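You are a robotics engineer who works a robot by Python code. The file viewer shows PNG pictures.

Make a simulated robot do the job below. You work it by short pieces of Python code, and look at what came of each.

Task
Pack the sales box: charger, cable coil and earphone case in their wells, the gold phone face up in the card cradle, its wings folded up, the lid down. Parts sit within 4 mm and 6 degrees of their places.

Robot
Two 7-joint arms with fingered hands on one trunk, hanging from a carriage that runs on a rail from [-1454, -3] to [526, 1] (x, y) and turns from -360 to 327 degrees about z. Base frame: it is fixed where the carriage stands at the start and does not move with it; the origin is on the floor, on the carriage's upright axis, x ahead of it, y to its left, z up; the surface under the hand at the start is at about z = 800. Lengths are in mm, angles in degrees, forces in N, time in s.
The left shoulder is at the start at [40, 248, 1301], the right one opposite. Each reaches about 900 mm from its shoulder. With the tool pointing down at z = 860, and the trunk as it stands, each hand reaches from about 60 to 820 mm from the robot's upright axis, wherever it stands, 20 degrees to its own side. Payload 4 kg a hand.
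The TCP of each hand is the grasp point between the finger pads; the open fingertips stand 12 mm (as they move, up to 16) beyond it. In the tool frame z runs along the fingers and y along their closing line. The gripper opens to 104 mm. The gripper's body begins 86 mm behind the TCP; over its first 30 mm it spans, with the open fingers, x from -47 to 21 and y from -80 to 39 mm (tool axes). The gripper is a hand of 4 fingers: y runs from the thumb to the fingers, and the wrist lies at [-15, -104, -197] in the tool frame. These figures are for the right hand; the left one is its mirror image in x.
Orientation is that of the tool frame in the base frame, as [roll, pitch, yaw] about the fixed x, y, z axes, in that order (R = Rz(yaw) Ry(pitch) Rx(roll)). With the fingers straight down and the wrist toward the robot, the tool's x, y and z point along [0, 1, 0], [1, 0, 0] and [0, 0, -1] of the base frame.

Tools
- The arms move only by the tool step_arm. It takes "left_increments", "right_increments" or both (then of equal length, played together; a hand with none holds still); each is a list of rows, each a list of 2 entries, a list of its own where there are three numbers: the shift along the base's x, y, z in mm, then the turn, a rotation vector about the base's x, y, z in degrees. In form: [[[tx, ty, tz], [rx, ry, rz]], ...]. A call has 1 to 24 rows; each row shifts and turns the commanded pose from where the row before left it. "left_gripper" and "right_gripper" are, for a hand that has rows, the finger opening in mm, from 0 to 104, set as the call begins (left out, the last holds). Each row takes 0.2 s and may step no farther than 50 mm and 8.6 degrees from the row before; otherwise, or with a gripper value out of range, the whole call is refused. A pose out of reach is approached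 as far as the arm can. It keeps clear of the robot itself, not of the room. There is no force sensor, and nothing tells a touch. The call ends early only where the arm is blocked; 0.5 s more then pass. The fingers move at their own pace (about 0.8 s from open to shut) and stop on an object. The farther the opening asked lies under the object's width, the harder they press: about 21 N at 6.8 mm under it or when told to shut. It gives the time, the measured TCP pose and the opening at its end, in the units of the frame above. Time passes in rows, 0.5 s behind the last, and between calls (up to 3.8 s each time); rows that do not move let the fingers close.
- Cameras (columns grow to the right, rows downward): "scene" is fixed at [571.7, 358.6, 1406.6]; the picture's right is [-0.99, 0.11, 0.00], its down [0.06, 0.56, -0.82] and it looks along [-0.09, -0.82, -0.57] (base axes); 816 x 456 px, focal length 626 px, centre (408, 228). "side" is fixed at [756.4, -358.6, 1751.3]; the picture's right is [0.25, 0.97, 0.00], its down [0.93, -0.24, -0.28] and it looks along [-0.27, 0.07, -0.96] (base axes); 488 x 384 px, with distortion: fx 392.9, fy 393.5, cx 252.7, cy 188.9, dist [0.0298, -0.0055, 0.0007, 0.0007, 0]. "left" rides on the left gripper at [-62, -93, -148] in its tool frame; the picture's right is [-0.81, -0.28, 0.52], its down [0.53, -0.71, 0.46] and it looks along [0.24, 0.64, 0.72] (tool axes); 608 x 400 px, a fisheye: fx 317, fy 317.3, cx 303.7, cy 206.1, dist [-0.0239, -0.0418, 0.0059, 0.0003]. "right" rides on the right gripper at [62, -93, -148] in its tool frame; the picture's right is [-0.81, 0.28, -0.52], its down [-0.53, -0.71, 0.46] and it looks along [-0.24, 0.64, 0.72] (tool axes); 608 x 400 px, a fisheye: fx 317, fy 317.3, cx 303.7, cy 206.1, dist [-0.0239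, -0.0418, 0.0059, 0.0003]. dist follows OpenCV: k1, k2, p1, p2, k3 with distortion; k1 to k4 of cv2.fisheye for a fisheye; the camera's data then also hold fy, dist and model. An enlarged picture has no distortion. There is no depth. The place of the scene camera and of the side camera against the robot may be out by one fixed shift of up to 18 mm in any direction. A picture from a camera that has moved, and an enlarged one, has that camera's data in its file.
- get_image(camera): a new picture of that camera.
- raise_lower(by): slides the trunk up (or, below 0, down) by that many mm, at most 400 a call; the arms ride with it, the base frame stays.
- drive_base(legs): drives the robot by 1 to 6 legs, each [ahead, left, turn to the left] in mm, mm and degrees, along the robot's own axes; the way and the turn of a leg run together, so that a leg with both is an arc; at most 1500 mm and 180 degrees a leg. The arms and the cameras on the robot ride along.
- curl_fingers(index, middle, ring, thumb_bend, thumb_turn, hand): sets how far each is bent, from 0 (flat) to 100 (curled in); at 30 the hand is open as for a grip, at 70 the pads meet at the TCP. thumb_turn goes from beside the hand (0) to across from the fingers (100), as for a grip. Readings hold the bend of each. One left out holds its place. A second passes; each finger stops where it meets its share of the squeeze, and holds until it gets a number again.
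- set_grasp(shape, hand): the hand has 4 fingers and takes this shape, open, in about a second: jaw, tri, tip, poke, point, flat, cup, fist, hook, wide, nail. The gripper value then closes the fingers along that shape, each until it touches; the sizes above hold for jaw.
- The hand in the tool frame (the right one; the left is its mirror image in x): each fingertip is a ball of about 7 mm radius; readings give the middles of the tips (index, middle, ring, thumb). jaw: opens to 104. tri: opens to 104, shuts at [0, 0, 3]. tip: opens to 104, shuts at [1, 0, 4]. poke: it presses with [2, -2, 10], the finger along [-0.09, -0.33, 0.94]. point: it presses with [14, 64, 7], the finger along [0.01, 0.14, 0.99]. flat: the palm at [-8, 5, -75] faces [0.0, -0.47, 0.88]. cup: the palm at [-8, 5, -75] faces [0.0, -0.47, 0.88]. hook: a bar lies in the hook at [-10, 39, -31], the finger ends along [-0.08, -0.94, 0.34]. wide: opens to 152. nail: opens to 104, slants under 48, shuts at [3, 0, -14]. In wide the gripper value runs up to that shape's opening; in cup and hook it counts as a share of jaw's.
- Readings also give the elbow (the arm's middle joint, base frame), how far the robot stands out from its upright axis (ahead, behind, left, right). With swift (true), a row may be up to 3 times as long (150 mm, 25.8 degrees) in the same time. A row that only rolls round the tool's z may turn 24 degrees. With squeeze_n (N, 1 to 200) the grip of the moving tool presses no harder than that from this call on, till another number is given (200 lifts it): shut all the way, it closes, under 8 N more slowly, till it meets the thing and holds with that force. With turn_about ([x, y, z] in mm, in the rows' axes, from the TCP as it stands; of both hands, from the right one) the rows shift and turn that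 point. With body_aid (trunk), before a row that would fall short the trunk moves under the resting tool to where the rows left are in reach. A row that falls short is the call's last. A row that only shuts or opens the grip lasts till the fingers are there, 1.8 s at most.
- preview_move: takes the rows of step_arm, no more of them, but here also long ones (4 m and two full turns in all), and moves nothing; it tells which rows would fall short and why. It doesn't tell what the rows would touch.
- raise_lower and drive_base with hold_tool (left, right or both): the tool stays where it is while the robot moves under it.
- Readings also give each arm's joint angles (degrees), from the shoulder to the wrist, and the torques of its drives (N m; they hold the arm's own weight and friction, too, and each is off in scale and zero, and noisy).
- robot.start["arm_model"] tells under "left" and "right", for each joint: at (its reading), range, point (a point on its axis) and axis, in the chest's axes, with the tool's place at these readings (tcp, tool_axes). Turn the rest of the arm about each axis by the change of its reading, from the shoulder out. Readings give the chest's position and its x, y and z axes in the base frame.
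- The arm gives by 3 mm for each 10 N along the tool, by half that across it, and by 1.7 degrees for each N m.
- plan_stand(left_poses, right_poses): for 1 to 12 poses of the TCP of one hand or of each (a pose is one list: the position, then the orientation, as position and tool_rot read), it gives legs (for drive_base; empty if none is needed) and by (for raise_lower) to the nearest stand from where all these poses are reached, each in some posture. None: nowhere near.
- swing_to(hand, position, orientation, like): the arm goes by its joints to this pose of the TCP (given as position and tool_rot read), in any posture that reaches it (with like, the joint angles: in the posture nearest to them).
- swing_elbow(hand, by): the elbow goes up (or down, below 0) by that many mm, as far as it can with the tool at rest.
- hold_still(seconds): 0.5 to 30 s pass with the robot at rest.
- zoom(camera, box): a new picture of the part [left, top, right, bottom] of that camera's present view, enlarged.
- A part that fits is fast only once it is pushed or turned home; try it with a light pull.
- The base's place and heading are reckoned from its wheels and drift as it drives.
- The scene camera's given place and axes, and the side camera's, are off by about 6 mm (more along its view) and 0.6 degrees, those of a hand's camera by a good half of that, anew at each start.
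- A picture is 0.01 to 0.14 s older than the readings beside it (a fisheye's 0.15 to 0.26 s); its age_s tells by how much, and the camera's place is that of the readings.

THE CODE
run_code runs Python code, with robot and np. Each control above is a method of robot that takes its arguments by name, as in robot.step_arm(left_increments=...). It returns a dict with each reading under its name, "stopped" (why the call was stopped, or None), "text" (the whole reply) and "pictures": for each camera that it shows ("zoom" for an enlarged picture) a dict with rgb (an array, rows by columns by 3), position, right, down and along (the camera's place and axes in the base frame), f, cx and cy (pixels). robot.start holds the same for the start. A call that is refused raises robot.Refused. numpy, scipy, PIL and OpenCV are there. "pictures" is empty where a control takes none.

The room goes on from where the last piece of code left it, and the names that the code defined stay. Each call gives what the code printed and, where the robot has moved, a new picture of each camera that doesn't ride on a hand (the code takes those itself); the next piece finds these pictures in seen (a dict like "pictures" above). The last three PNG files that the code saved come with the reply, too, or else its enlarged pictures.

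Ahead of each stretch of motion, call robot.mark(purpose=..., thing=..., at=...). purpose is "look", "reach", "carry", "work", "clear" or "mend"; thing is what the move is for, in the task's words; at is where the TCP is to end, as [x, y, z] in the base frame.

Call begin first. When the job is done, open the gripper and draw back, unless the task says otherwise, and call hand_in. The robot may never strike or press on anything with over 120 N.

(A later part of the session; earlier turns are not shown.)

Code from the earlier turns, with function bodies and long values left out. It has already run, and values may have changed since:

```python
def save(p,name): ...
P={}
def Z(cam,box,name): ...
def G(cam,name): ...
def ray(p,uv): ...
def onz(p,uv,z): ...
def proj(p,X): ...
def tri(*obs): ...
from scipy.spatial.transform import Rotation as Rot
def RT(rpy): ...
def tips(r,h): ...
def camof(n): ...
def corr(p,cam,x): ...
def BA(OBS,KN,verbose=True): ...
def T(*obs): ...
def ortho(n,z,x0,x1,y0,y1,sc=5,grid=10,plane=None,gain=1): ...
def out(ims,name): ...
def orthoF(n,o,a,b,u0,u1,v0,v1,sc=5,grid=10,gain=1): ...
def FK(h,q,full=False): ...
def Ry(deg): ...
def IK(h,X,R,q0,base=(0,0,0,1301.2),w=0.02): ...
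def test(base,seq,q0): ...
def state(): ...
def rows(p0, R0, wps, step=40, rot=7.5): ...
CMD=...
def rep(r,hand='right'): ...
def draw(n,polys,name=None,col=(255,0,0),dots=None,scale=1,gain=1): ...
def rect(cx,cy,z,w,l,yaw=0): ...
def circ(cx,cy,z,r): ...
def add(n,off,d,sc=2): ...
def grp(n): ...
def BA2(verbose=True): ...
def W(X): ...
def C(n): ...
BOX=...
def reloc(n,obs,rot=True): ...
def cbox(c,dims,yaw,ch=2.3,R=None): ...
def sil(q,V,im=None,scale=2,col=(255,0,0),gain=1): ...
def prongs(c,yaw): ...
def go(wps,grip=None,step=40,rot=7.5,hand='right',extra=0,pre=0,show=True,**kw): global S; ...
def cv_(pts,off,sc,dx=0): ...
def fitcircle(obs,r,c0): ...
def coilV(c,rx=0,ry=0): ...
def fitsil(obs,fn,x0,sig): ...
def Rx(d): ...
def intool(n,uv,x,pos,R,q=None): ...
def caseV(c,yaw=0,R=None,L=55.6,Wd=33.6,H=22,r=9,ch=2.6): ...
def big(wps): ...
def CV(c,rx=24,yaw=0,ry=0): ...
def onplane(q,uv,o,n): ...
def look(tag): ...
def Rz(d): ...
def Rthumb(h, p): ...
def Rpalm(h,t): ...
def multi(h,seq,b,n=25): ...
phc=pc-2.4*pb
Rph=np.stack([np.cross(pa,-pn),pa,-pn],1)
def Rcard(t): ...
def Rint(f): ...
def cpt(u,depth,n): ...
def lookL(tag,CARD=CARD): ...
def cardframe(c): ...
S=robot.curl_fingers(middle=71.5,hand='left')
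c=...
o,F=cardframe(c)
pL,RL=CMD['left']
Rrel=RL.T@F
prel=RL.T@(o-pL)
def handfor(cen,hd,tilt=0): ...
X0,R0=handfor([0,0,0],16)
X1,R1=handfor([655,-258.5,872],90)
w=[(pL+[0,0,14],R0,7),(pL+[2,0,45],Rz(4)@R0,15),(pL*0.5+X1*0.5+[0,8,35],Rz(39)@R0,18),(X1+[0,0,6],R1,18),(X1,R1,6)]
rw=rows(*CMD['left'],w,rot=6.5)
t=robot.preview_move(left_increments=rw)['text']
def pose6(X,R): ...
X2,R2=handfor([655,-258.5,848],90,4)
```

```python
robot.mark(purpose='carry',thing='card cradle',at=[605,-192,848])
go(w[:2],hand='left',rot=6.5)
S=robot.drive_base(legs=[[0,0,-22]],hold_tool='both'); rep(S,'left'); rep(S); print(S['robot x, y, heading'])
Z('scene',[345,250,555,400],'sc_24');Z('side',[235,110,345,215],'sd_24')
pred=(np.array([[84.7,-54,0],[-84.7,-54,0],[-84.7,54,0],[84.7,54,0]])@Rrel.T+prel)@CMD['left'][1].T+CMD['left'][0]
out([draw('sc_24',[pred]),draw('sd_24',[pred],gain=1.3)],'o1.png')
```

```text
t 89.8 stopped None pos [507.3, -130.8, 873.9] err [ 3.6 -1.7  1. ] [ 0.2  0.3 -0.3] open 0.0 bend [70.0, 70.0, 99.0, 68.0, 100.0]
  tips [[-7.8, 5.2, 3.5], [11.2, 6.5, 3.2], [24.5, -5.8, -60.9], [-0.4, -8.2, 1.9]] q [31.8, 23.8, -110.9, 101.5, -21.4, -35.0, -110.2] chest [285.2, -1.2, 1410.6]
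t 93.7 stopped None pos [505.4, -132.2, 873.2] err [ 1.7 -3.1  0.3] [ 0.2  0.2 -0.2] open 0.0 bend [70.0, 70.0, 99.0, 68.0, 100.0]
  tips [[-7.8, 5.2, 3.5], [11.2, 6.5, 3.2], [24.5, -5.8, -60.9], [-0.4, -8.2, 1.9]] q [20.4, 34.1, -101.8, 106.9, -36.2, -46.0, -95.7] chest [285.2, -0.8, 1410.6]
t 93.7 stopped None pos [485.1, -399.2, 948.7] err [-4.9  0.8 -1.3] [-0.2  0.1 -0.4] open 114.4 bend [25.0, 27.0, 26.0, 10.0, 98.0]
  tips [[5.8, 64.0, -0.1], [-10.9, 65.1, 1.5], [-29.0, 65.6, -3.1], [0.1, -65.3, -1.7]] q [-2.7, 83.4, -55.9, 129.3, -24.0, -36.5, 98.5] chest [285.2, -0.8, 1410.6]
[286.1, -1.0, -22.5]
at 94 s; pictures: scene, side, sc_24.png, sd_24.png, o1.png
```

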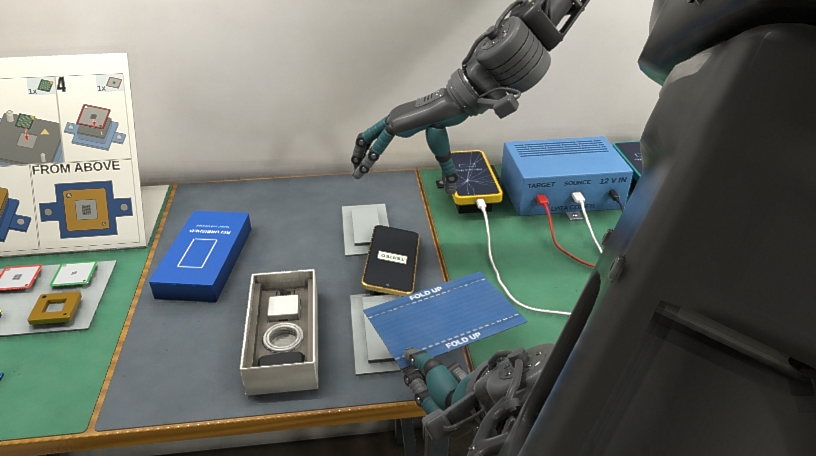

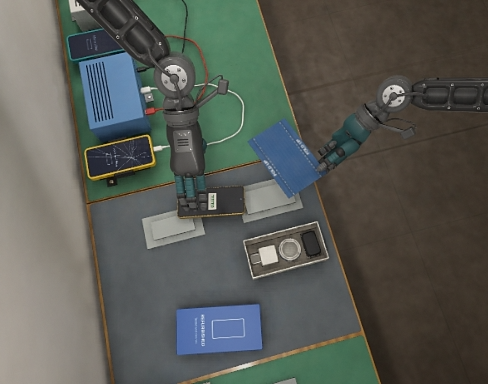

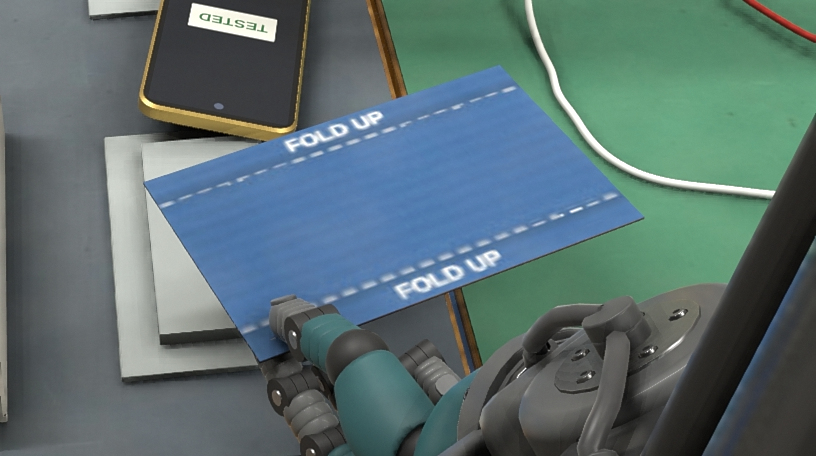

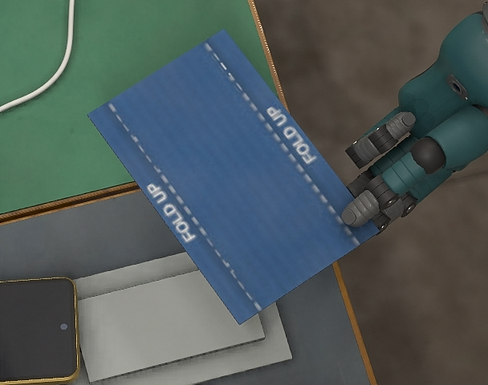

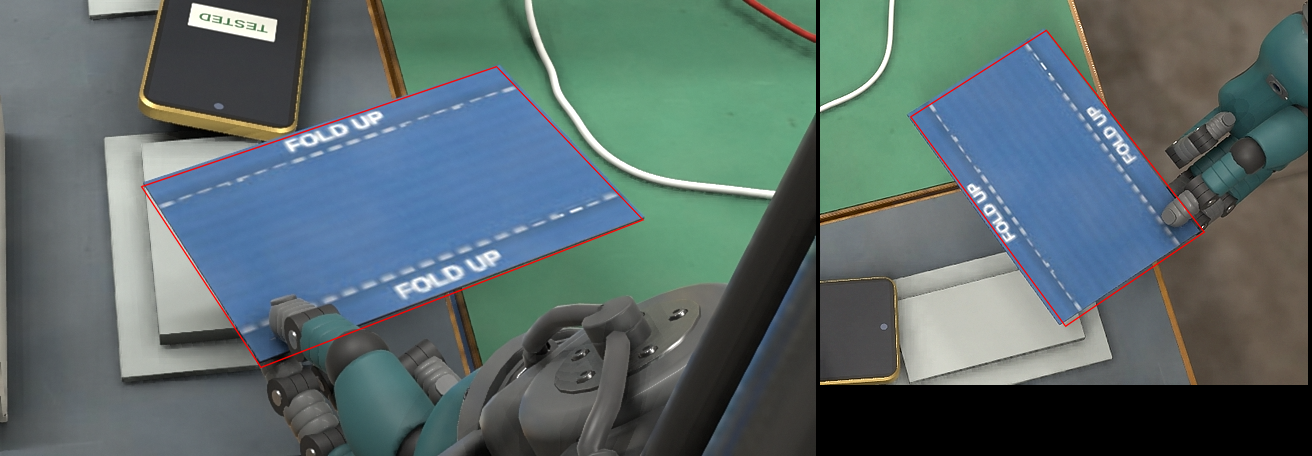

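```python
t=robot.preview_move(left_increments=rows(*CMD['left'],w[2:]+[(X2,R2,10)],rot=6.5))['text']; print(t)
if 'short' not in t:
    go(w[2:],hand='left',rot=6.5)
    Z('scene',[190,235,370,400],'sc_25');Z('side',[232,202,342,292],'sd_25');G('left','L25')
    LOC=np.array([[84.7,-54,0],[-84.7,-54,0],[-84.7,54,0],[84.7,54,0]])
    pred=(LOC@Rrel.T+prel)@CMD['left'][1].T+CMD['left'][0]
    out([draw('sc_25',[pred])[:,150:700],draw('sd_25',[pred],gain=1.3)],'o1.png')
```

```text
every row is in reach
left fingertips at the last pose, as now bent (base frame): [[609.0, -186.0, 845.0], [610.0, -207.0, 844.0], [550.0, -225.0, 868.0], [610.0, -194.0, 858.0]]
t 96.8 stopped None pos [607.8, -194.1, 870.1] err [ 2.9 -2.1 -0.1] [ 0.  -0.  -0.1] open 0.0 bend [70.0, 70.0, 99.0, 68.0, 100.0]
  tips [[-7.8, 5.2, 3.5], [11.2, 6.5, 3.2], [24.5, -5.8, -60.9], [-0.4, -8.2, 1.9]] q [15.7, -7.6, -81.8, 65.5, -32.6, -88.7, -64.5] chest [285.2, -0.8, 1410.5]
at 97 s; pictures: scene, side, sd_25.png, L25.png, o1.png
```

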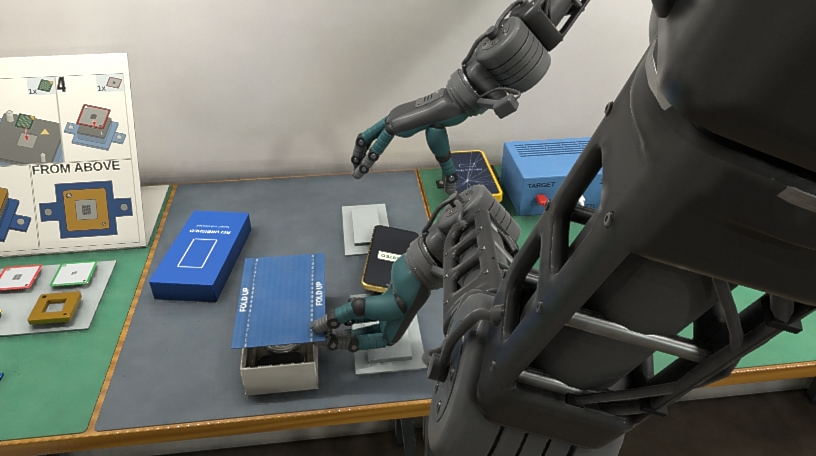

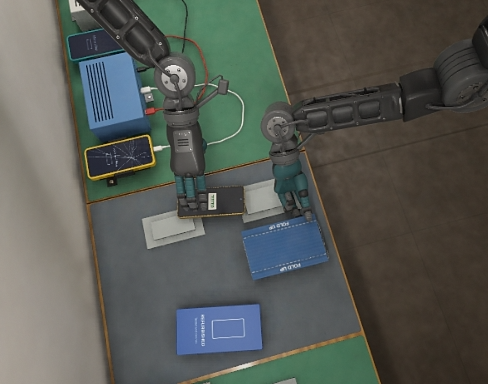

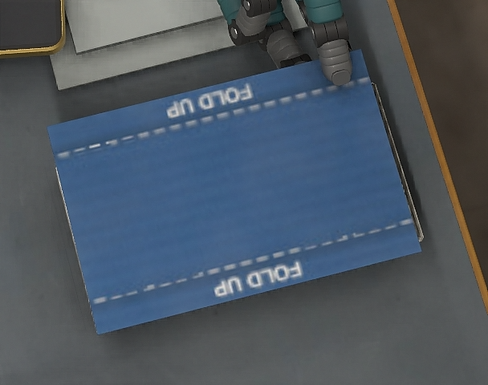

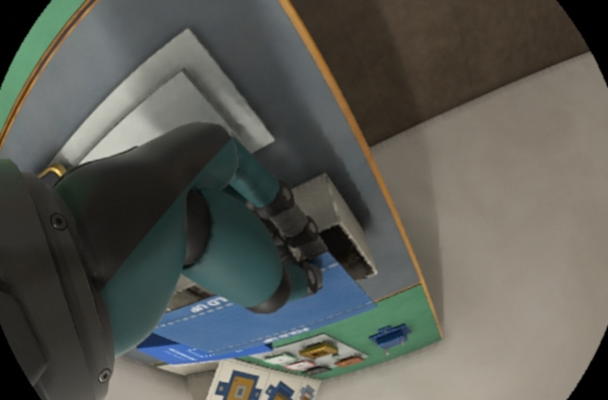

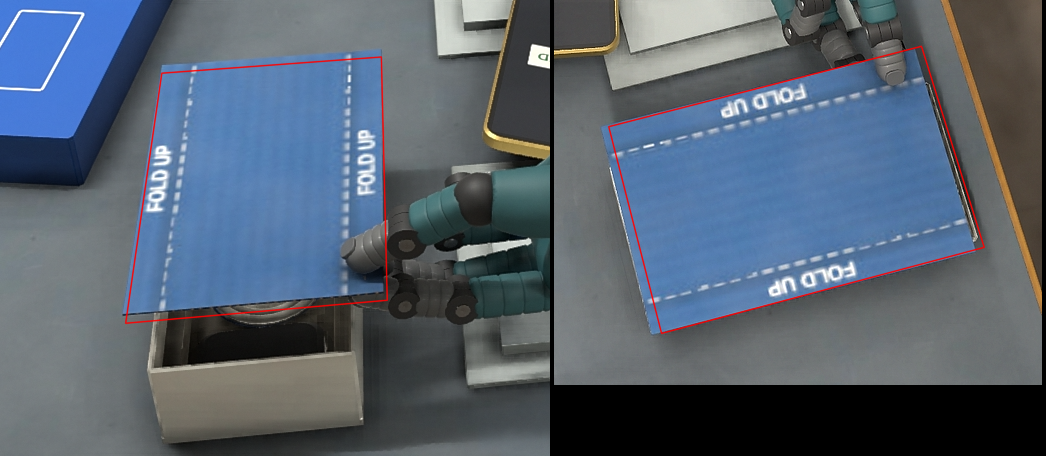

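```python
out([draw('sc_25',[],scale=2)[60:700,500:1200],draw('sd_25',[],scale=2,gain=1.3)[40:720,60:900]],'o1.png')
Z('scene',[300,295,400,375],'sc_26')
c=np.array([T(('sc_25',a),('sd_25',b))[0] for a,b in [((272,314),(421,250)),((313,65),(98,334)),((531,50),(48,127)),((535,291),(359,49))]]); print(c)
o,F=cardframe(c); print(o,F.T,np.degrees(np.arctan2(F[1,0],F[0,0])))
```

```text
[[ 710.1 -178.5  872.7]
 [ 708.4 -347.8  873.2]
 [ 600.8 -346.5  873.6]
 [ 601.7 -178.5  872.5]]
[ 655.25 -262.82  873.  ] [[ 0.01  1.   -0.  ]
 [-1.    0.01  0.  ]
 [ 0.    0.    1.  ]] 89.55835731874905
at 97 s; pictures: o1.png, sc_26.png
```

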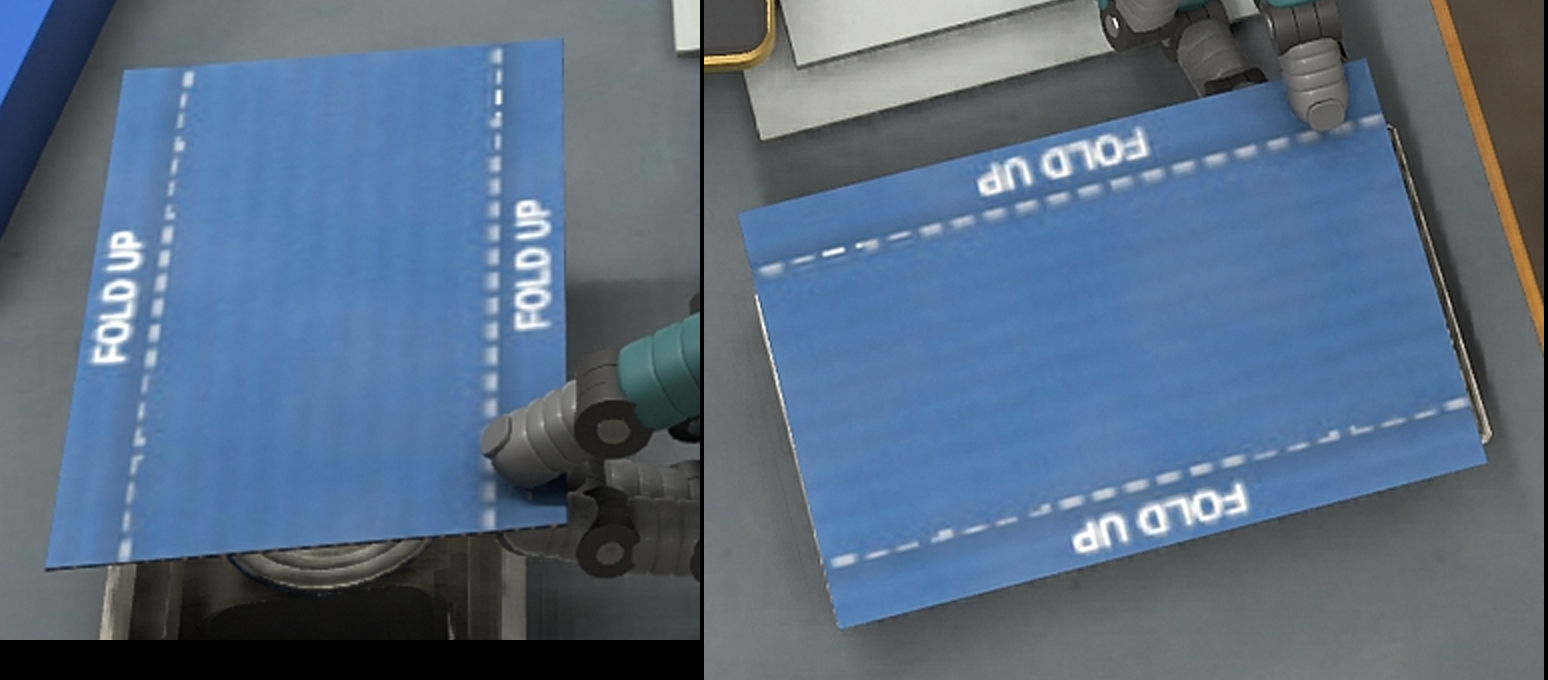

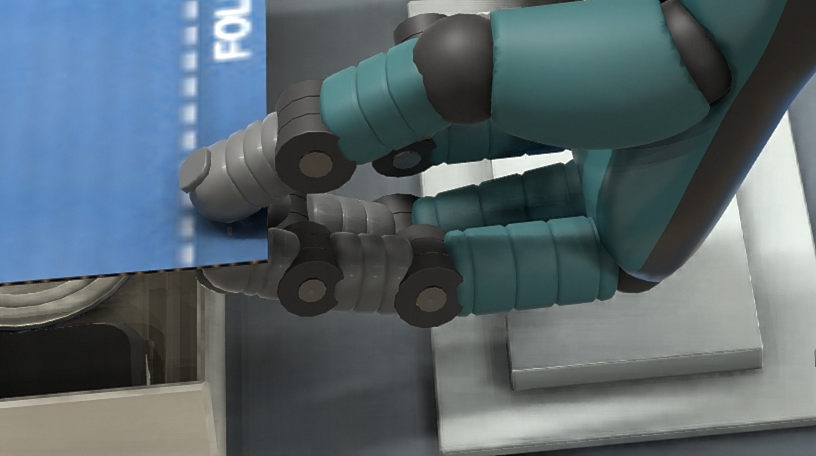

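```python
import inspect
G('scene','sc_a0');G('side','sd_a0');G('left','L9a')
Z('scene',[190,235,370,400],'sc_a1');Z('side',[212,182,362,312],'sd_a1')
out([P['sc_a0']['rgb'],P['sd_a0']['rgb']],'o1.png')
out([P['sc_a1']['rgb'],P['sd_a1']['rgb']],'o2.png')
out([P['L9a']['rgb']],'o3.png')
print(S['text'])
print(tips(S,'left').round(1))
```

```text
time_s: 96.8
left_position: [607.8, -194.1, 870.1]
left_tool_rot: [-94.6, -5.8, -84.2]
left_opening: 0.0
left_shape: fingers
left_bend: [70.0, 70.0, 99.0, 68.0, 100.0]
left_fingertips: [[-7.8, 5.2, 3.5], [11.2, 6.5, 3.2], [24.5, -5.8, -60.9], [-0.4, -8.2, 1.9]]
left_joint angles: [15.7, -7.6, -81.8, 65.5, -32.6, -88.7, -64.5]
left_joint torques: [5.25, -8.24, 2.16, 6.49, -0.58, -0.08, 0.15]
left_elbow: [471.1, 113.0, 1110.5]
right_position: [485.2, -399.3, 948.7]
right_tool_rot: [170.2, -3.0, 78.0]
right_opening: 114.4
right_shape: wide
right_bend: [25.0, 27.0, 26.0, 10.0, 98.0]
right_fingertips: [[5.8, 64.0, -0.1], [-10.9, 65.1, 1.5], [-29.0, 65.6, -3.1], [0.1, -65.3, -1.7]]
right_joint angles: [-2.8, 83.5, -55.9, 129.4, -24.0, -36.6, 98.5]
right_joint torques: [4.4, 10.78, 4.44, 4.3, -0.38, -0.03, -0.05]
right_elbow: [114.9, -544.5, 1346.4]
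left joints allow a turn about the tool's z of: [0.0, -110.0]
trunk travel left (down, up): [-533.0, 230.0]
robot x, y, heading: [286.1, -1.0, -22.5]
stands out: [417.0, 94.0, 312.0, 640.0]
chest position: [285.2, -0.8, 1410.5]
chest axes: [[0.9247, -0.3806, 0.0001], [0.3806, 0.9247, 0.0001], [-0.0001, 0.0, 1.0]]
[[ 610.1 -186.6  863.9]
 [ 611.6 -205.6  864.5]
 [ 550.2 -223.4  883.2]
 [ 610.2 -192.6  878. ]]
at 97 s; pictures: o1.png, o2.png, o3.png
```

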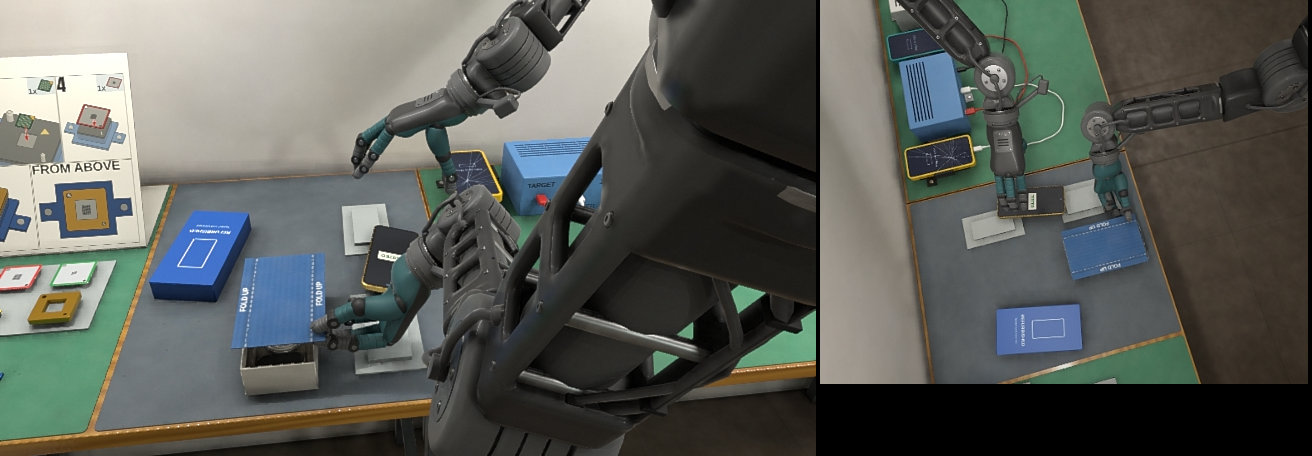

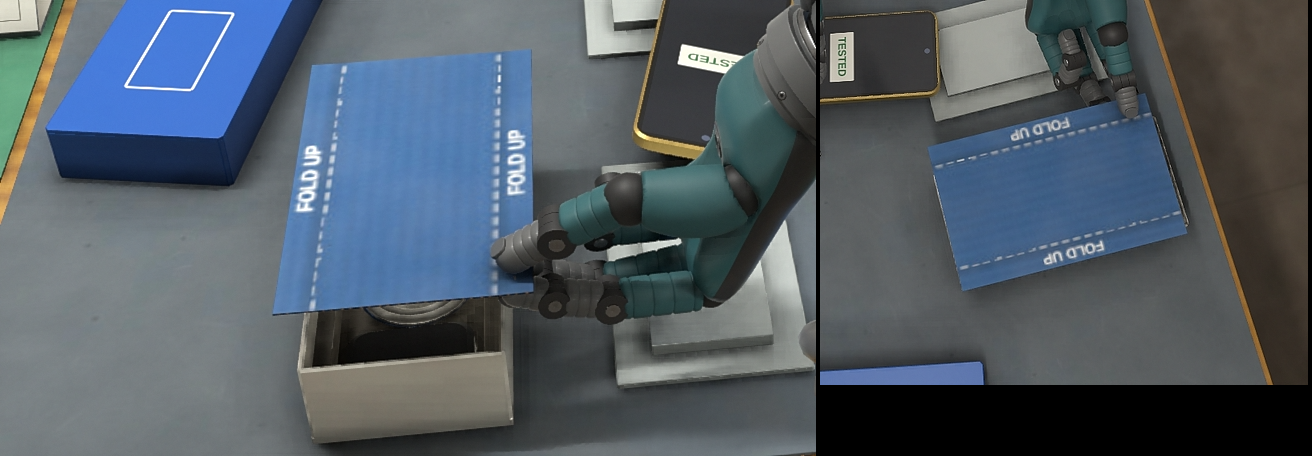

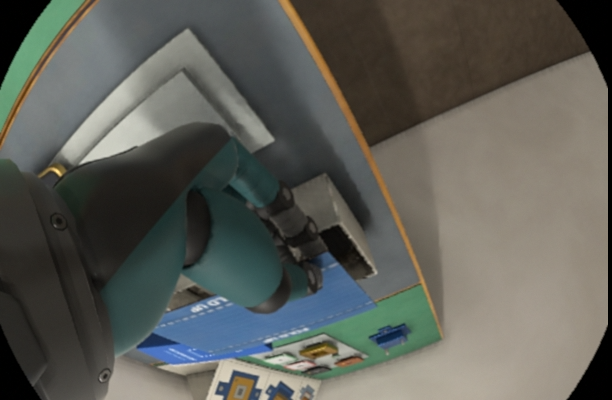

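```python
bx=np.array([660.0,-258.7])
def boxp(c=bx,yaw=0): return [rect(c[0],c[1],846,86.3,176.5,yaw),rect(c[0],c[1],846,82.3,172.5,yaw),rect(c[0],c[1],800,86.3,176.5,yaw)]
def cardp(c,hd=90,tilt=0):
    F=Rot.from_euler('y',tilt,degrees=True).as_matrix()@Rz(hd)
    return [np.array(c)+LOC@F.T, np.array(c)+(LOC*[1,39.3/54,1])@F.T]
Z('scene',[220,320,350,400],'sc_a2')
ims=[draw(n,boxp()+cardp([655.25,-262.8,873],89.56),dots=tips(S,'left')) for n in ['sc_a1','sc_a2']]
out(ims,'o1.png')
Z('side',[232,202,342,292],'sd_a2')
out(draw('sd_a2',boxp()+cardp([655.25,-262.8,873],89.56),dots=tips(S,'left'),scale=2),'o2.png')
```

```text
at 97 s; pictures: o1.png, sd_a2.png, o2.png
```

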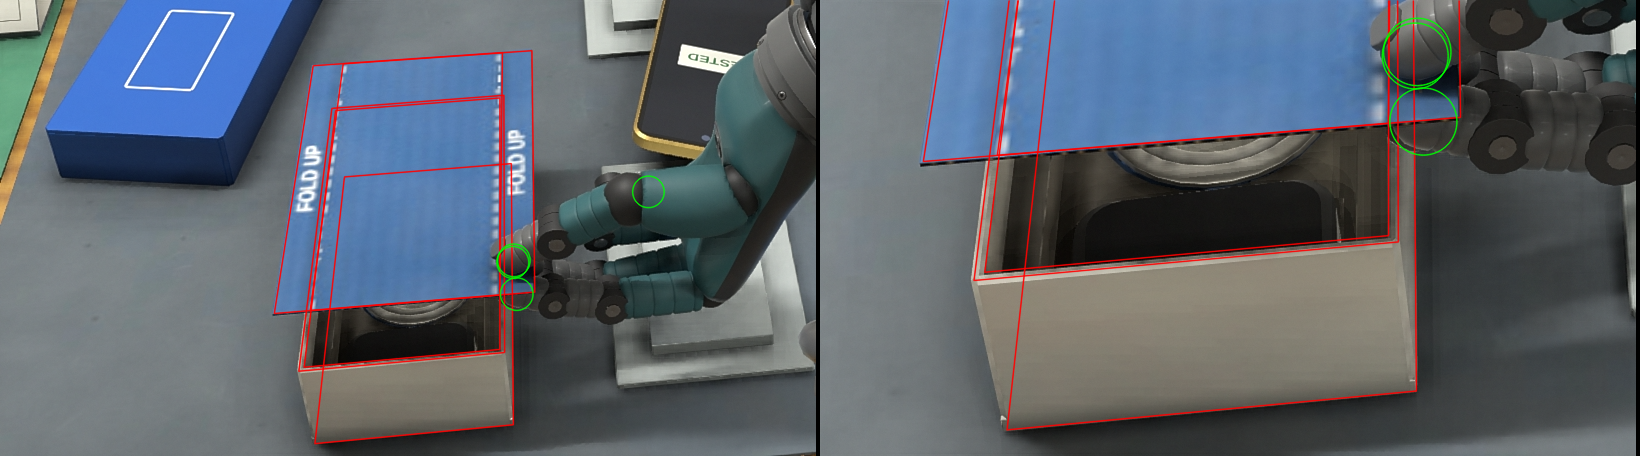

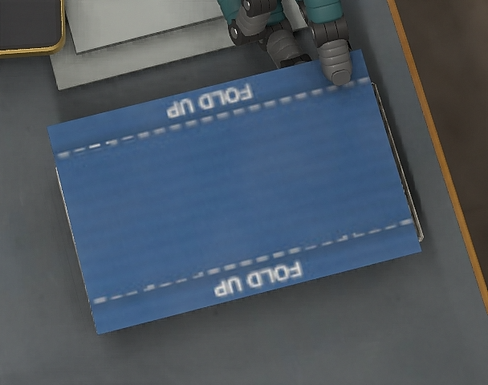

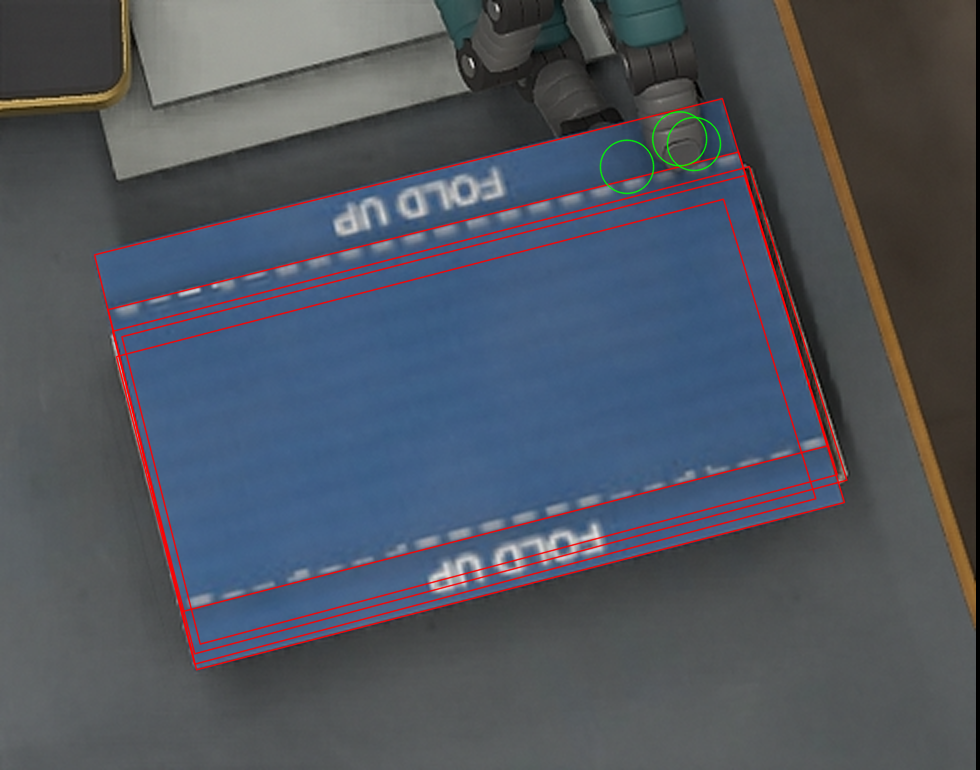

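```python
def Fc(hd,tilt=0): return Rot.from_euler('y',tilt,degrees=True).as_matrix()@Rz(hd)
X1,R1=CMD['left']
c0=np.array([655.25,-262.8,873.0]); F0=Fc(89.56)
Rrel=R1.T@F0; prel=R1.T@(c0-X1)
X2,R2=handfor([651.8,-258.7,851.0],90,3)
print(X2.round(1))
robot.mark(purpose='carry',thing='card cradle',at=X2.round(0).tolist())
Xm,Rm=handfor([651.8,-258.7,860.0],90,2)
go([(Xm,Rm,8),(X2,R2,5)],hand='left',squeeze_n=5)
Z('scene',[190,235,370,400],'sc_b1');Z('side',[232,202,342,292],'sd_b1');Z('scene',[290,300,430,400],'sc_b2')
cp=cardp([651.8,-258.7,851.0],90,3)
out([draw('sc_b1',boxp()[:2]+cp[:1],dots=tips(S,'left')),P['sc_b2']['rgb']],'o1.png')
out(draw('sd_b1',boxp()[:2]+cp[:1],dots=tips(S,'left'),scale=2),'o2.png')
print(tips(S,'left').round(1))
```

```text
[ 600.9 -188.3  850.8]
t 97.8 stopped None pos [601.6, -190.8, 851.4] err [ 0.7 -2.5  0.6] [ 0.  -0.  -0.1] open 0.0 bend [70.0, 70.0, 99.0, 68.0, 100.0]
  tips [[-7.8, 5.2, 3.5], [11.2, 6.5, 3.2], [24.5, -5.8, -60.9], [-0.4, -8.2, 1.9]] q [19.6, -7.2, -87.4, 64.0, -23.7, -88.2, -60.3] chest [285.1, -0.9, 1410.5]
[[ 603.5 -183.3  845.1]
 [ 605.2 -202.3  845.6]
 [ 545.  -220.5  867.5]
 [ 604.4 -189.3  859.2]]
at 98 s; pictures: scene, side, sc_b2.png, o1.png, o2.png
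```

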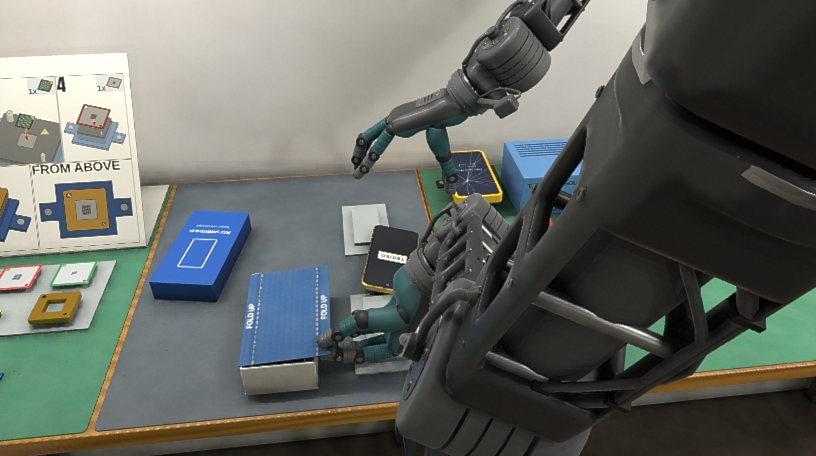

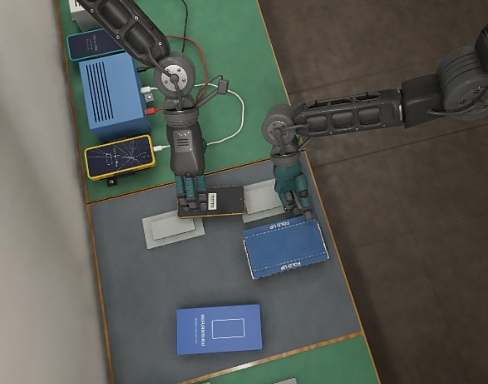

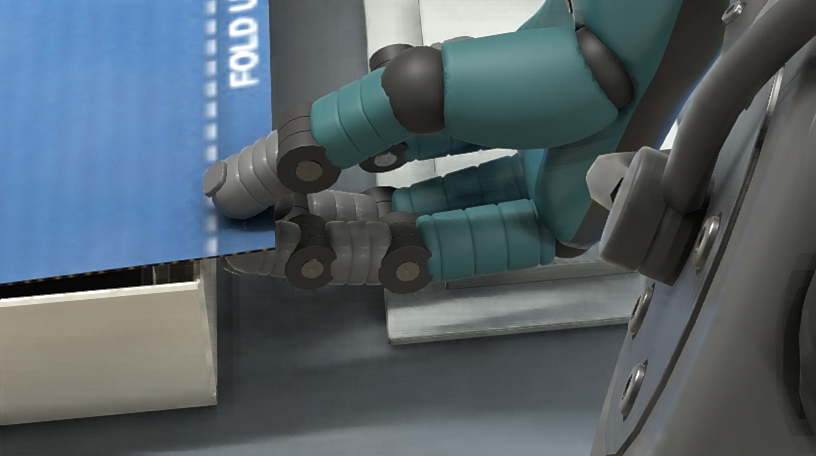

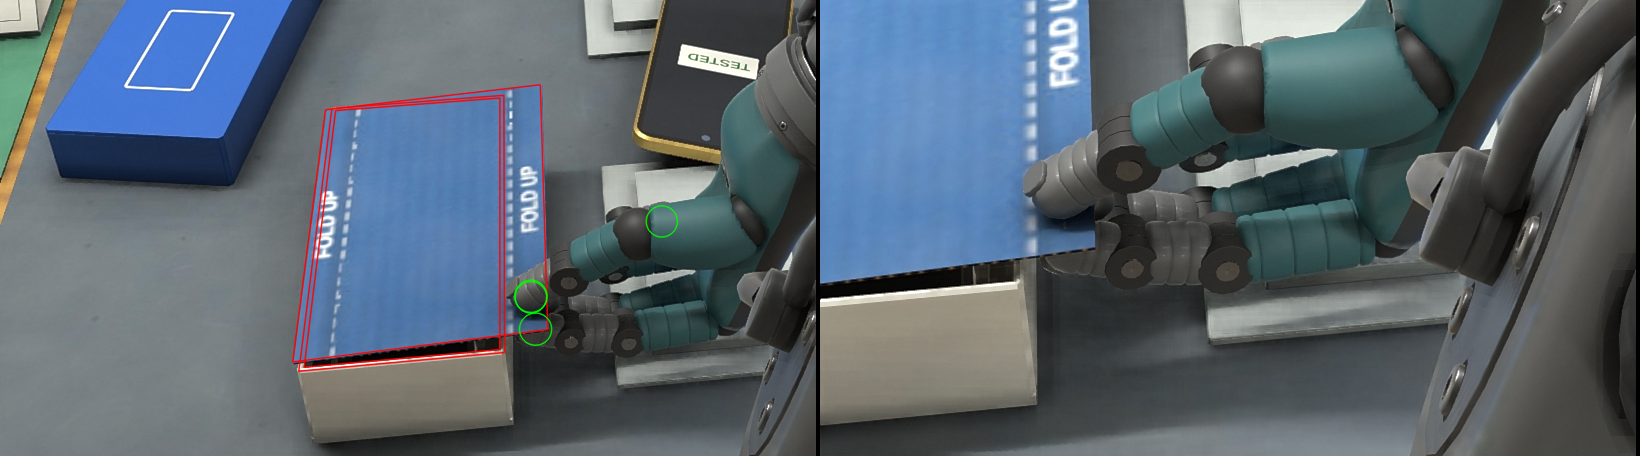

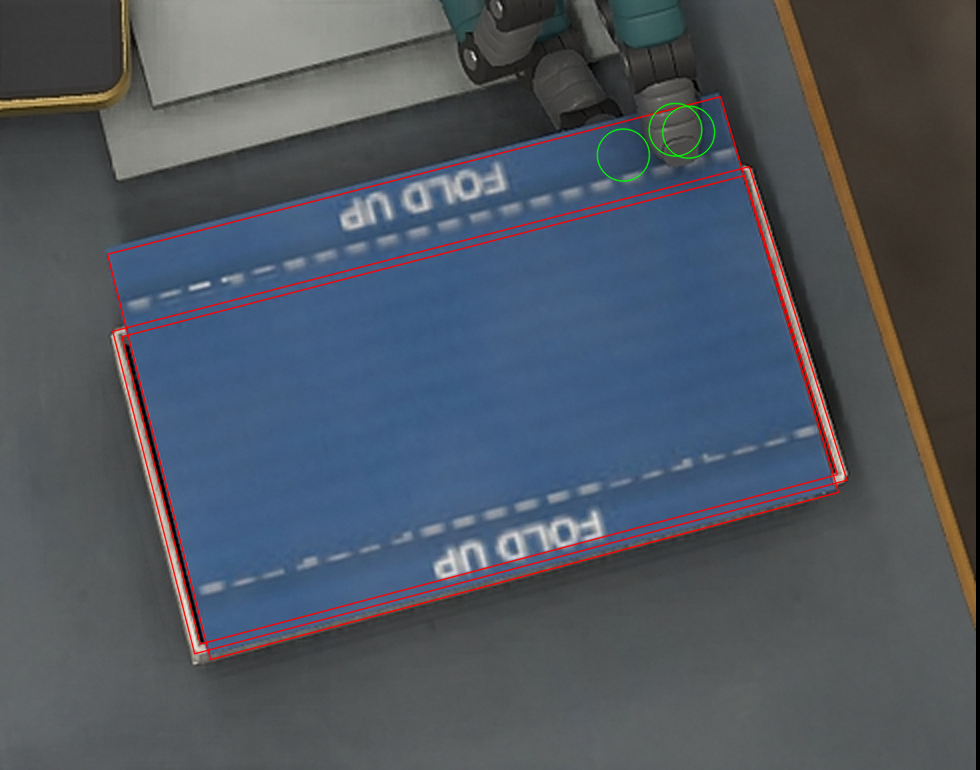

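```python
from scipy.optimize import least_squares
from scipy.ndimage import map_coordinates, gaussian_filter
def blueness(rgb):
    a=np.asarray(rgb).astype(float); return a[...,2]-a[...,0]
def edgeobs(n,poly,feat,segs=None,N=30,w=6,minstep=15):
    q=C(n); im=gaussian_filter(feat(q['rgb']),0.6); uv=proj(q,poly); cen=uv.mean(0); obs=[]
    for i in range(len(poly)):
        j=(i+1)%len(poly)
        if segs is not None and i not in segs: continue
        for t in np.linspace(0.04,0.96,N):
            X=poly[i]*(1-t)+poly[j]*t; p=proj(q,X)[0]; d=uv[j]-uv[i]; nn=np.array([d[1],-d[0]]); nn/=np.linalg.norm(nn)
            if nn@(p-cen)<0: nn=-nn
            s=np.arange(-w,w+.01,0.25); pr=map_coordinates(im,[p[1]+s*nn[1],p[0]+s*nn[0]],order=1,mode='nearest')
            g=-np.gradient(pr); k=np.argmax(g)
            if pr[max(k-8,0)]-pr[min(k+8,len(s)-1)]<minstep or k<3 or k>len(s)-4: continue
            kk=slice(k-3,k+4); ww=np.clip(g[kk],0,None); sk=(s[kk]*ww).sum()/ww.sum()
            obs.append((q,i,t,p+sk*nn,nn))
    return obs
def fitposes(names,loc,x0,feat,free=range(6),segs=None,w=6,minstep=15,pr=True):
    x=np.array(x0,float); free=list(free)
    def poly(x): return x[:3]+loc@(Rot.from_euler('xy',x[3:5],degrees=True).as_matrix()@Rz(x[5])).T
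    for it in range(3):
        obs=[]
        for n in names: obs+=edgeobs(n,poly(x),feat,None if segs is None else segs.get(n),w=w if it==0 else 4,minstep=minstep)
        def res(v):
            y=x.copy(); y[free]=v; pl=poly(y)
            return np.array([(proj(q,pl[i]*(1-t)+pl[(i+1)%len(pl)]*t)[0]-p)@nn for q,i,t,p,nn in obs])
        r=least_squares(res,x[free],loss='soft_l1',f_scale=0.4); x[free]=r.x
    if pr: print(x.round(2),'n',len(obs),'med',np.median(abs(r.fun)).round(2))
    return x,poly(x)
xa,_=fitposes(['sc_a1','sd_a2'],LOC,[655.25,-262.8,873,0,0,89.56],blueness)
xb,pb_=fitposes(['sc_b1','sd_b1'],LOC,[651,-258.7,851,0,3,89.7],blueness)
print(pb_.round(1))
```

```text
[ 655.44 -262.86  873.28   -0.27    0.19   89.52] n 231 med 0.46
[ 650.96 -258.84  850.85   -0.31    3.34   89.92] n 231 med 0.49
[[ 705.  -174.2  847.2]
 [ 704.8 -343.6  848.2]
 [ 597.  -343.5  854.5]
 [ 597.1 -174.1  853.5]]
at 98 s; pictures: none, as the robot has not moved
```

```python
X2,R2=CMD['left']
R3=Rot.from_euler('y',3,degrees=True).as_matrix()@Rz(0.08)@R2
X3=X2+[2.6,0.1,-3.2]
robot.mark(purpose='carry',thing='card cradle',at=X3.round(0).tolist())
go([(X3,R3,2.5)],hand='left')
robot.mark(purpose='clear',thing='card cradle',at=X3.round(0).tolist())
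go([],grip=14,hand='left',extra=2,squeeze_n=5)
Z('scene',[190,235,370,400],'sc_b1');Z('side',[232,202,342,292],'sd_b1');Z('scene',[290,300,430,400],'sc_b2')
xb,pb_=fitposes(['sc_b1','sd_b1'],LOC,[653.5,-258.7,847.3,0,0,90],blueness)
out([draw('sc_b1',boxp()[:2]+[pb_],dots=tips(S,'left')),P['sc_b2']['rgb']],'o1.png')
out(draw('sd_b1',boxp()[:2]+[pb_],dots=tips(S,'left'),scale=2),'o2.png')
print(tips(S,'left').round(1))
```

```text
t 98.7 stopped None pos [605.8, -191.6, 847.8] err [ 2.3 -3.4  0.2] [-0.1 -0.  -0.2] open 0.0 bend [70.0, 70.0, 99.0, 68.0, 100.0]
  tips [[-7.8, 5.2, 3.5], [11.2, 6.5, 3.2], [24.5, -5.8, -60.9], [-0.4, -8.2, 1.9]] q [19.7, -6.5, -85.7, 65.4, -21.3, -87.2, -62.1] chest [285.1, -0.9, 1410.6]
t 100.2 stopped None pos [606.0, -191.8, 848.2] err [ 2.5 -3.6  0.6] [-0.1  0.1 -0.1] open 12.7 bend [65.0, 65.0, 95.0, 66.0, 100.0]
  tips [[-8.4, 14.3, 4.7], [8.5, 13.9, 4.1], [25.4, -7.2, -55.8], [0.3, -14.4, 2.8]] q [19.7, -6.5, -85.7, 65.4, -21.3, -87.2, -62.0] chest [285.2, -0.9, 1410.6]
[ 650.31 -261.29  847.67   -0.18   -0.16   87.69] n 230 med 0.3
[[ 607.1 -184.6  832.6]
 [ 608.6 -201.3  834.6]
 [ 555.7 -221.8  867.9]
 [ 611.3 -190.2  861.8]]
at 100 s; pictures: scene, side, sc_b2.png, o1.png, o2.png
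```

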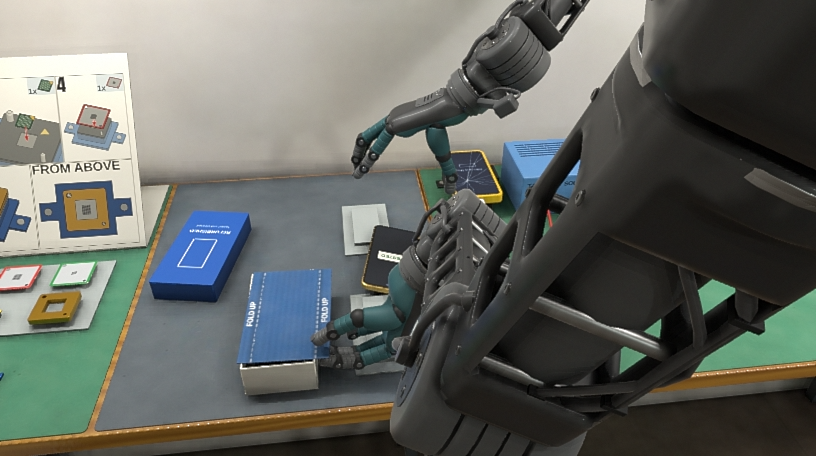

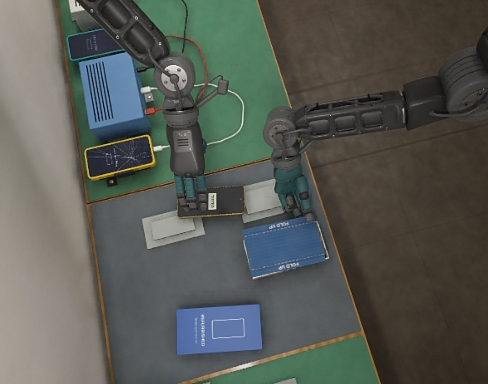

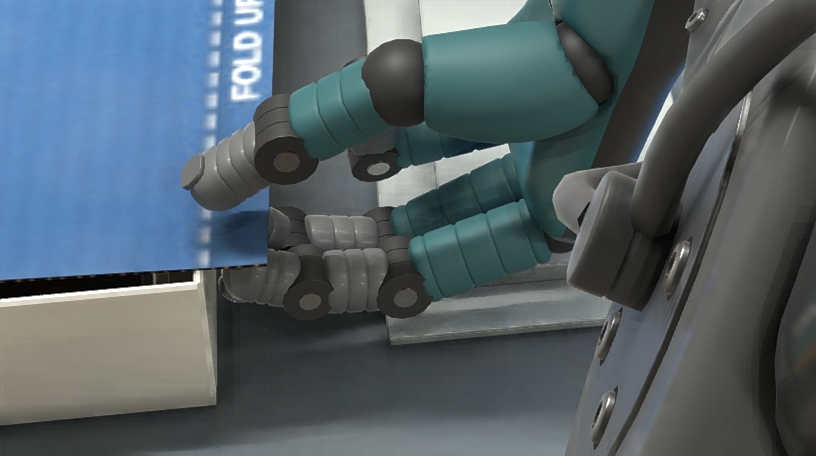

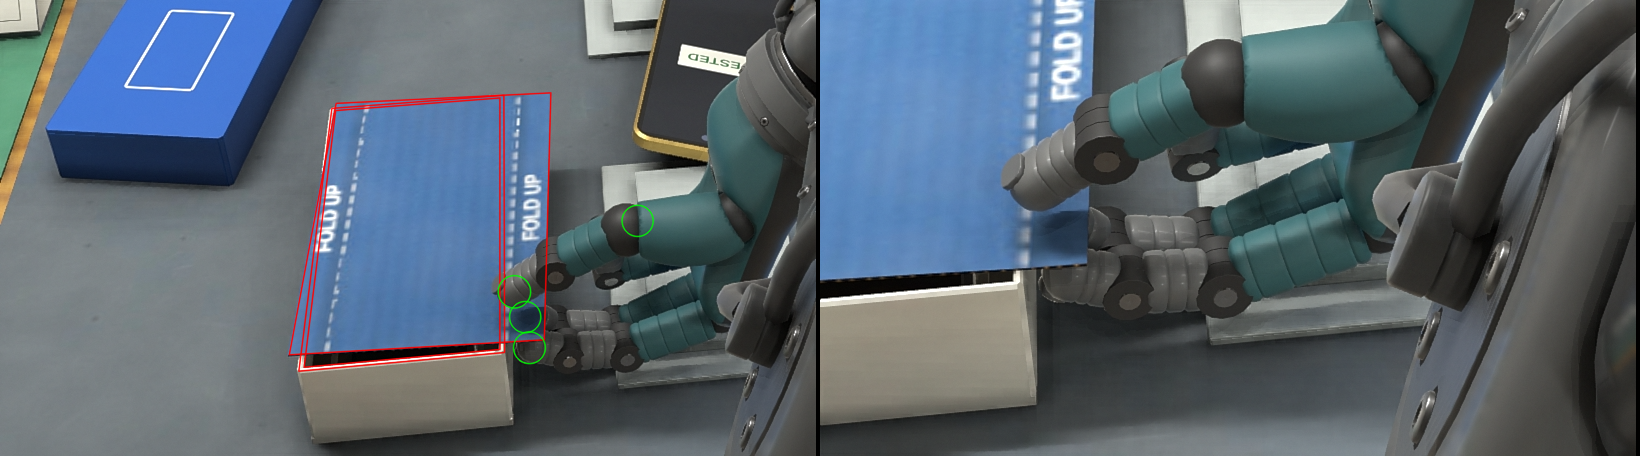

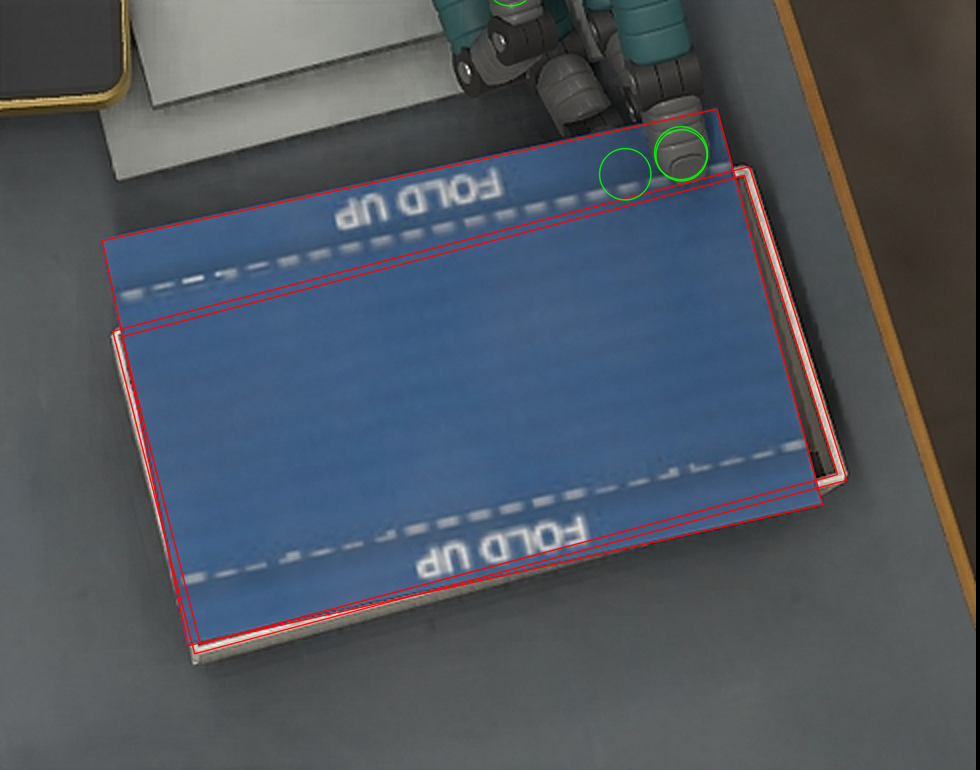

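```python
X3,R3=CMD['left']
tm=np.array([8.5,13.9,4.1]); offL=np.array([2.0,-3.0,0.4])
def Ryy(a): return Rot.from_euler('y',a,degrees=True).as_matrix()
def tipPose(tip,R): return np.array(tip)-offL-R@tm
t0=X3+offL+R3@tm; print(t0)
R4=Ryy(27)@R3
w=[(tipPose(t0+[-13,0,0.5],Ryy(6)@R3),Ryy(6)@R3),
   (tipPose(t0+[-26,-4,3],Ryy(13)@R3),Ryy(13)@R3),
   (tipPose([579,-235,846],Ryy(20)@R3),Ryy(20)@R3),
   (tipPose([579,-272,848],R4),R4),
   (tipPose([580,-298,847],R4),R4),
   (tipPose([583,-300,847],R4),R4)]
rw=rows(X3,R3,w,40,7.5)
print(robot.preview_move(left_increments=rw+[[[18,0,0],[0,0,0]]])['text'])
print([x[0].round(1) for x in w], R4.round(2))
```

```text
[ 608.1  -200.7   834.42]
every row is in reach
left fingertips at the last pose, as now bent (base frame): [[598.0, -283.0, 847.0], [601.0, -301.0, 847.0], [569.0, -320.0, 901.0], [616.0, -289.0, 871.0]]
[array([ 591.9, -188.2,  848.3]), array([ 580.6, -192.2,  850.9]), array([ 579.2, -222.5,  859.3]), array([ 580.8, -259.5,  860.9]), array([ 581.8, -285.5,  859.9]), array([ 584.8, -287.5,  859.9])] [[ 0.15 -0.6   0.79]
 [-0.99 -0.11  0.1 ]
 [ 0.03 -0.79 -0.61]]
at 100 s; pictures: scene, side
```

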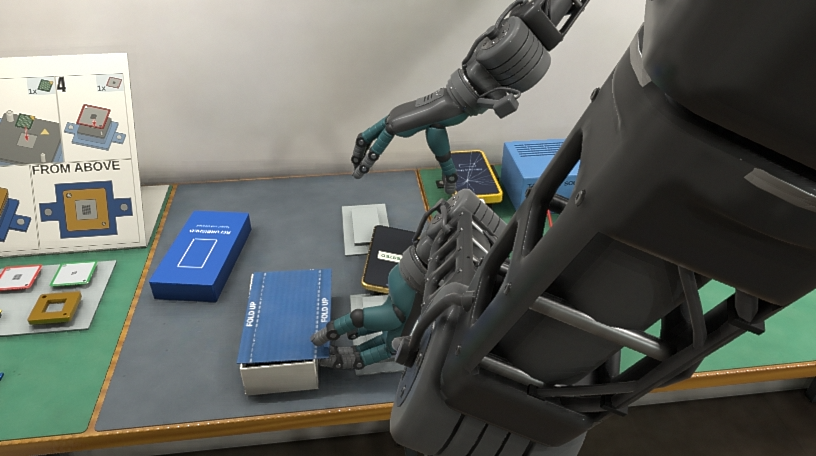

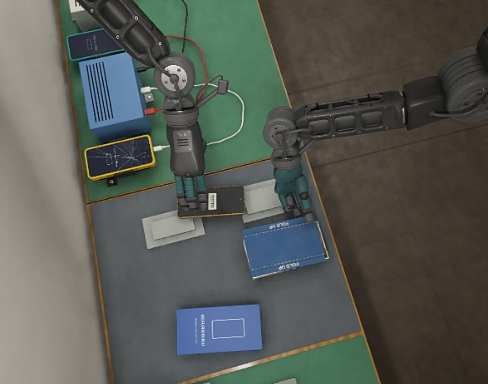

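```python
robot.mark(purpose='reach',thing='card cradle',at=w[-1][0].round(0).tolist())
go(w,hand='left')
def lookcard(x0,feat=blueness,segs=None,free=(0,1,2,3,4,5),show=True,hand='left'):
    Z('scene',[200,250,360,400],'sc_b1');Z('side',[232,202,342,292],'sd_b1')
    x,pl=fitposes(['sc_b1','sd_b1'],LOC,x0,feat,free=free,segs=segs,w=8)
    if show:
        out([draw('sc_b1',boxp()[:2]+[pl],dots=tips(S,hand),scale=1.5)[:,200:1100],draw('sd_b1',boxp()[:2]+[pl],dots=tips(S,hand),scale=1.8)],'o1.png')
    print(tips(S,hand).round(1))
    return x,pl
xb,pb_=lookcard(xb)
```

```text
t 103.3 stopped None pos [589.1, -289.2, 861.3] err [ 4.3 -1.7  1.4] [ 0.   0.3 -0.3] open 13.2 bend [65.0, 65.0, 95.0, 65.0, 100.0]
  tips [[-8.4, 14.3, 4.7], [8.5, 13.9, 4.1], [25.5, -7.5, -54.6], [0.3, -14.4, 2.8]] q [56.3, -23.0, -117.4, 51.9, 56.1, -69.0, -55.9] chest [283.9, -0.1, 1410.3]
[ 650.37 -261.28  847.62   -0.18   -0.12   87.65] n 231 med 0.48
[[ 583.  -281.9  846.9]
 [ 585.2 -298.7  848. ]
 [ 554.4 -319.   901.2]
 [ 600.  -287.7  871. ]]
at 103 s; pictures: scene, side, sc_b1.png, sd_b1.png, o1.png
```

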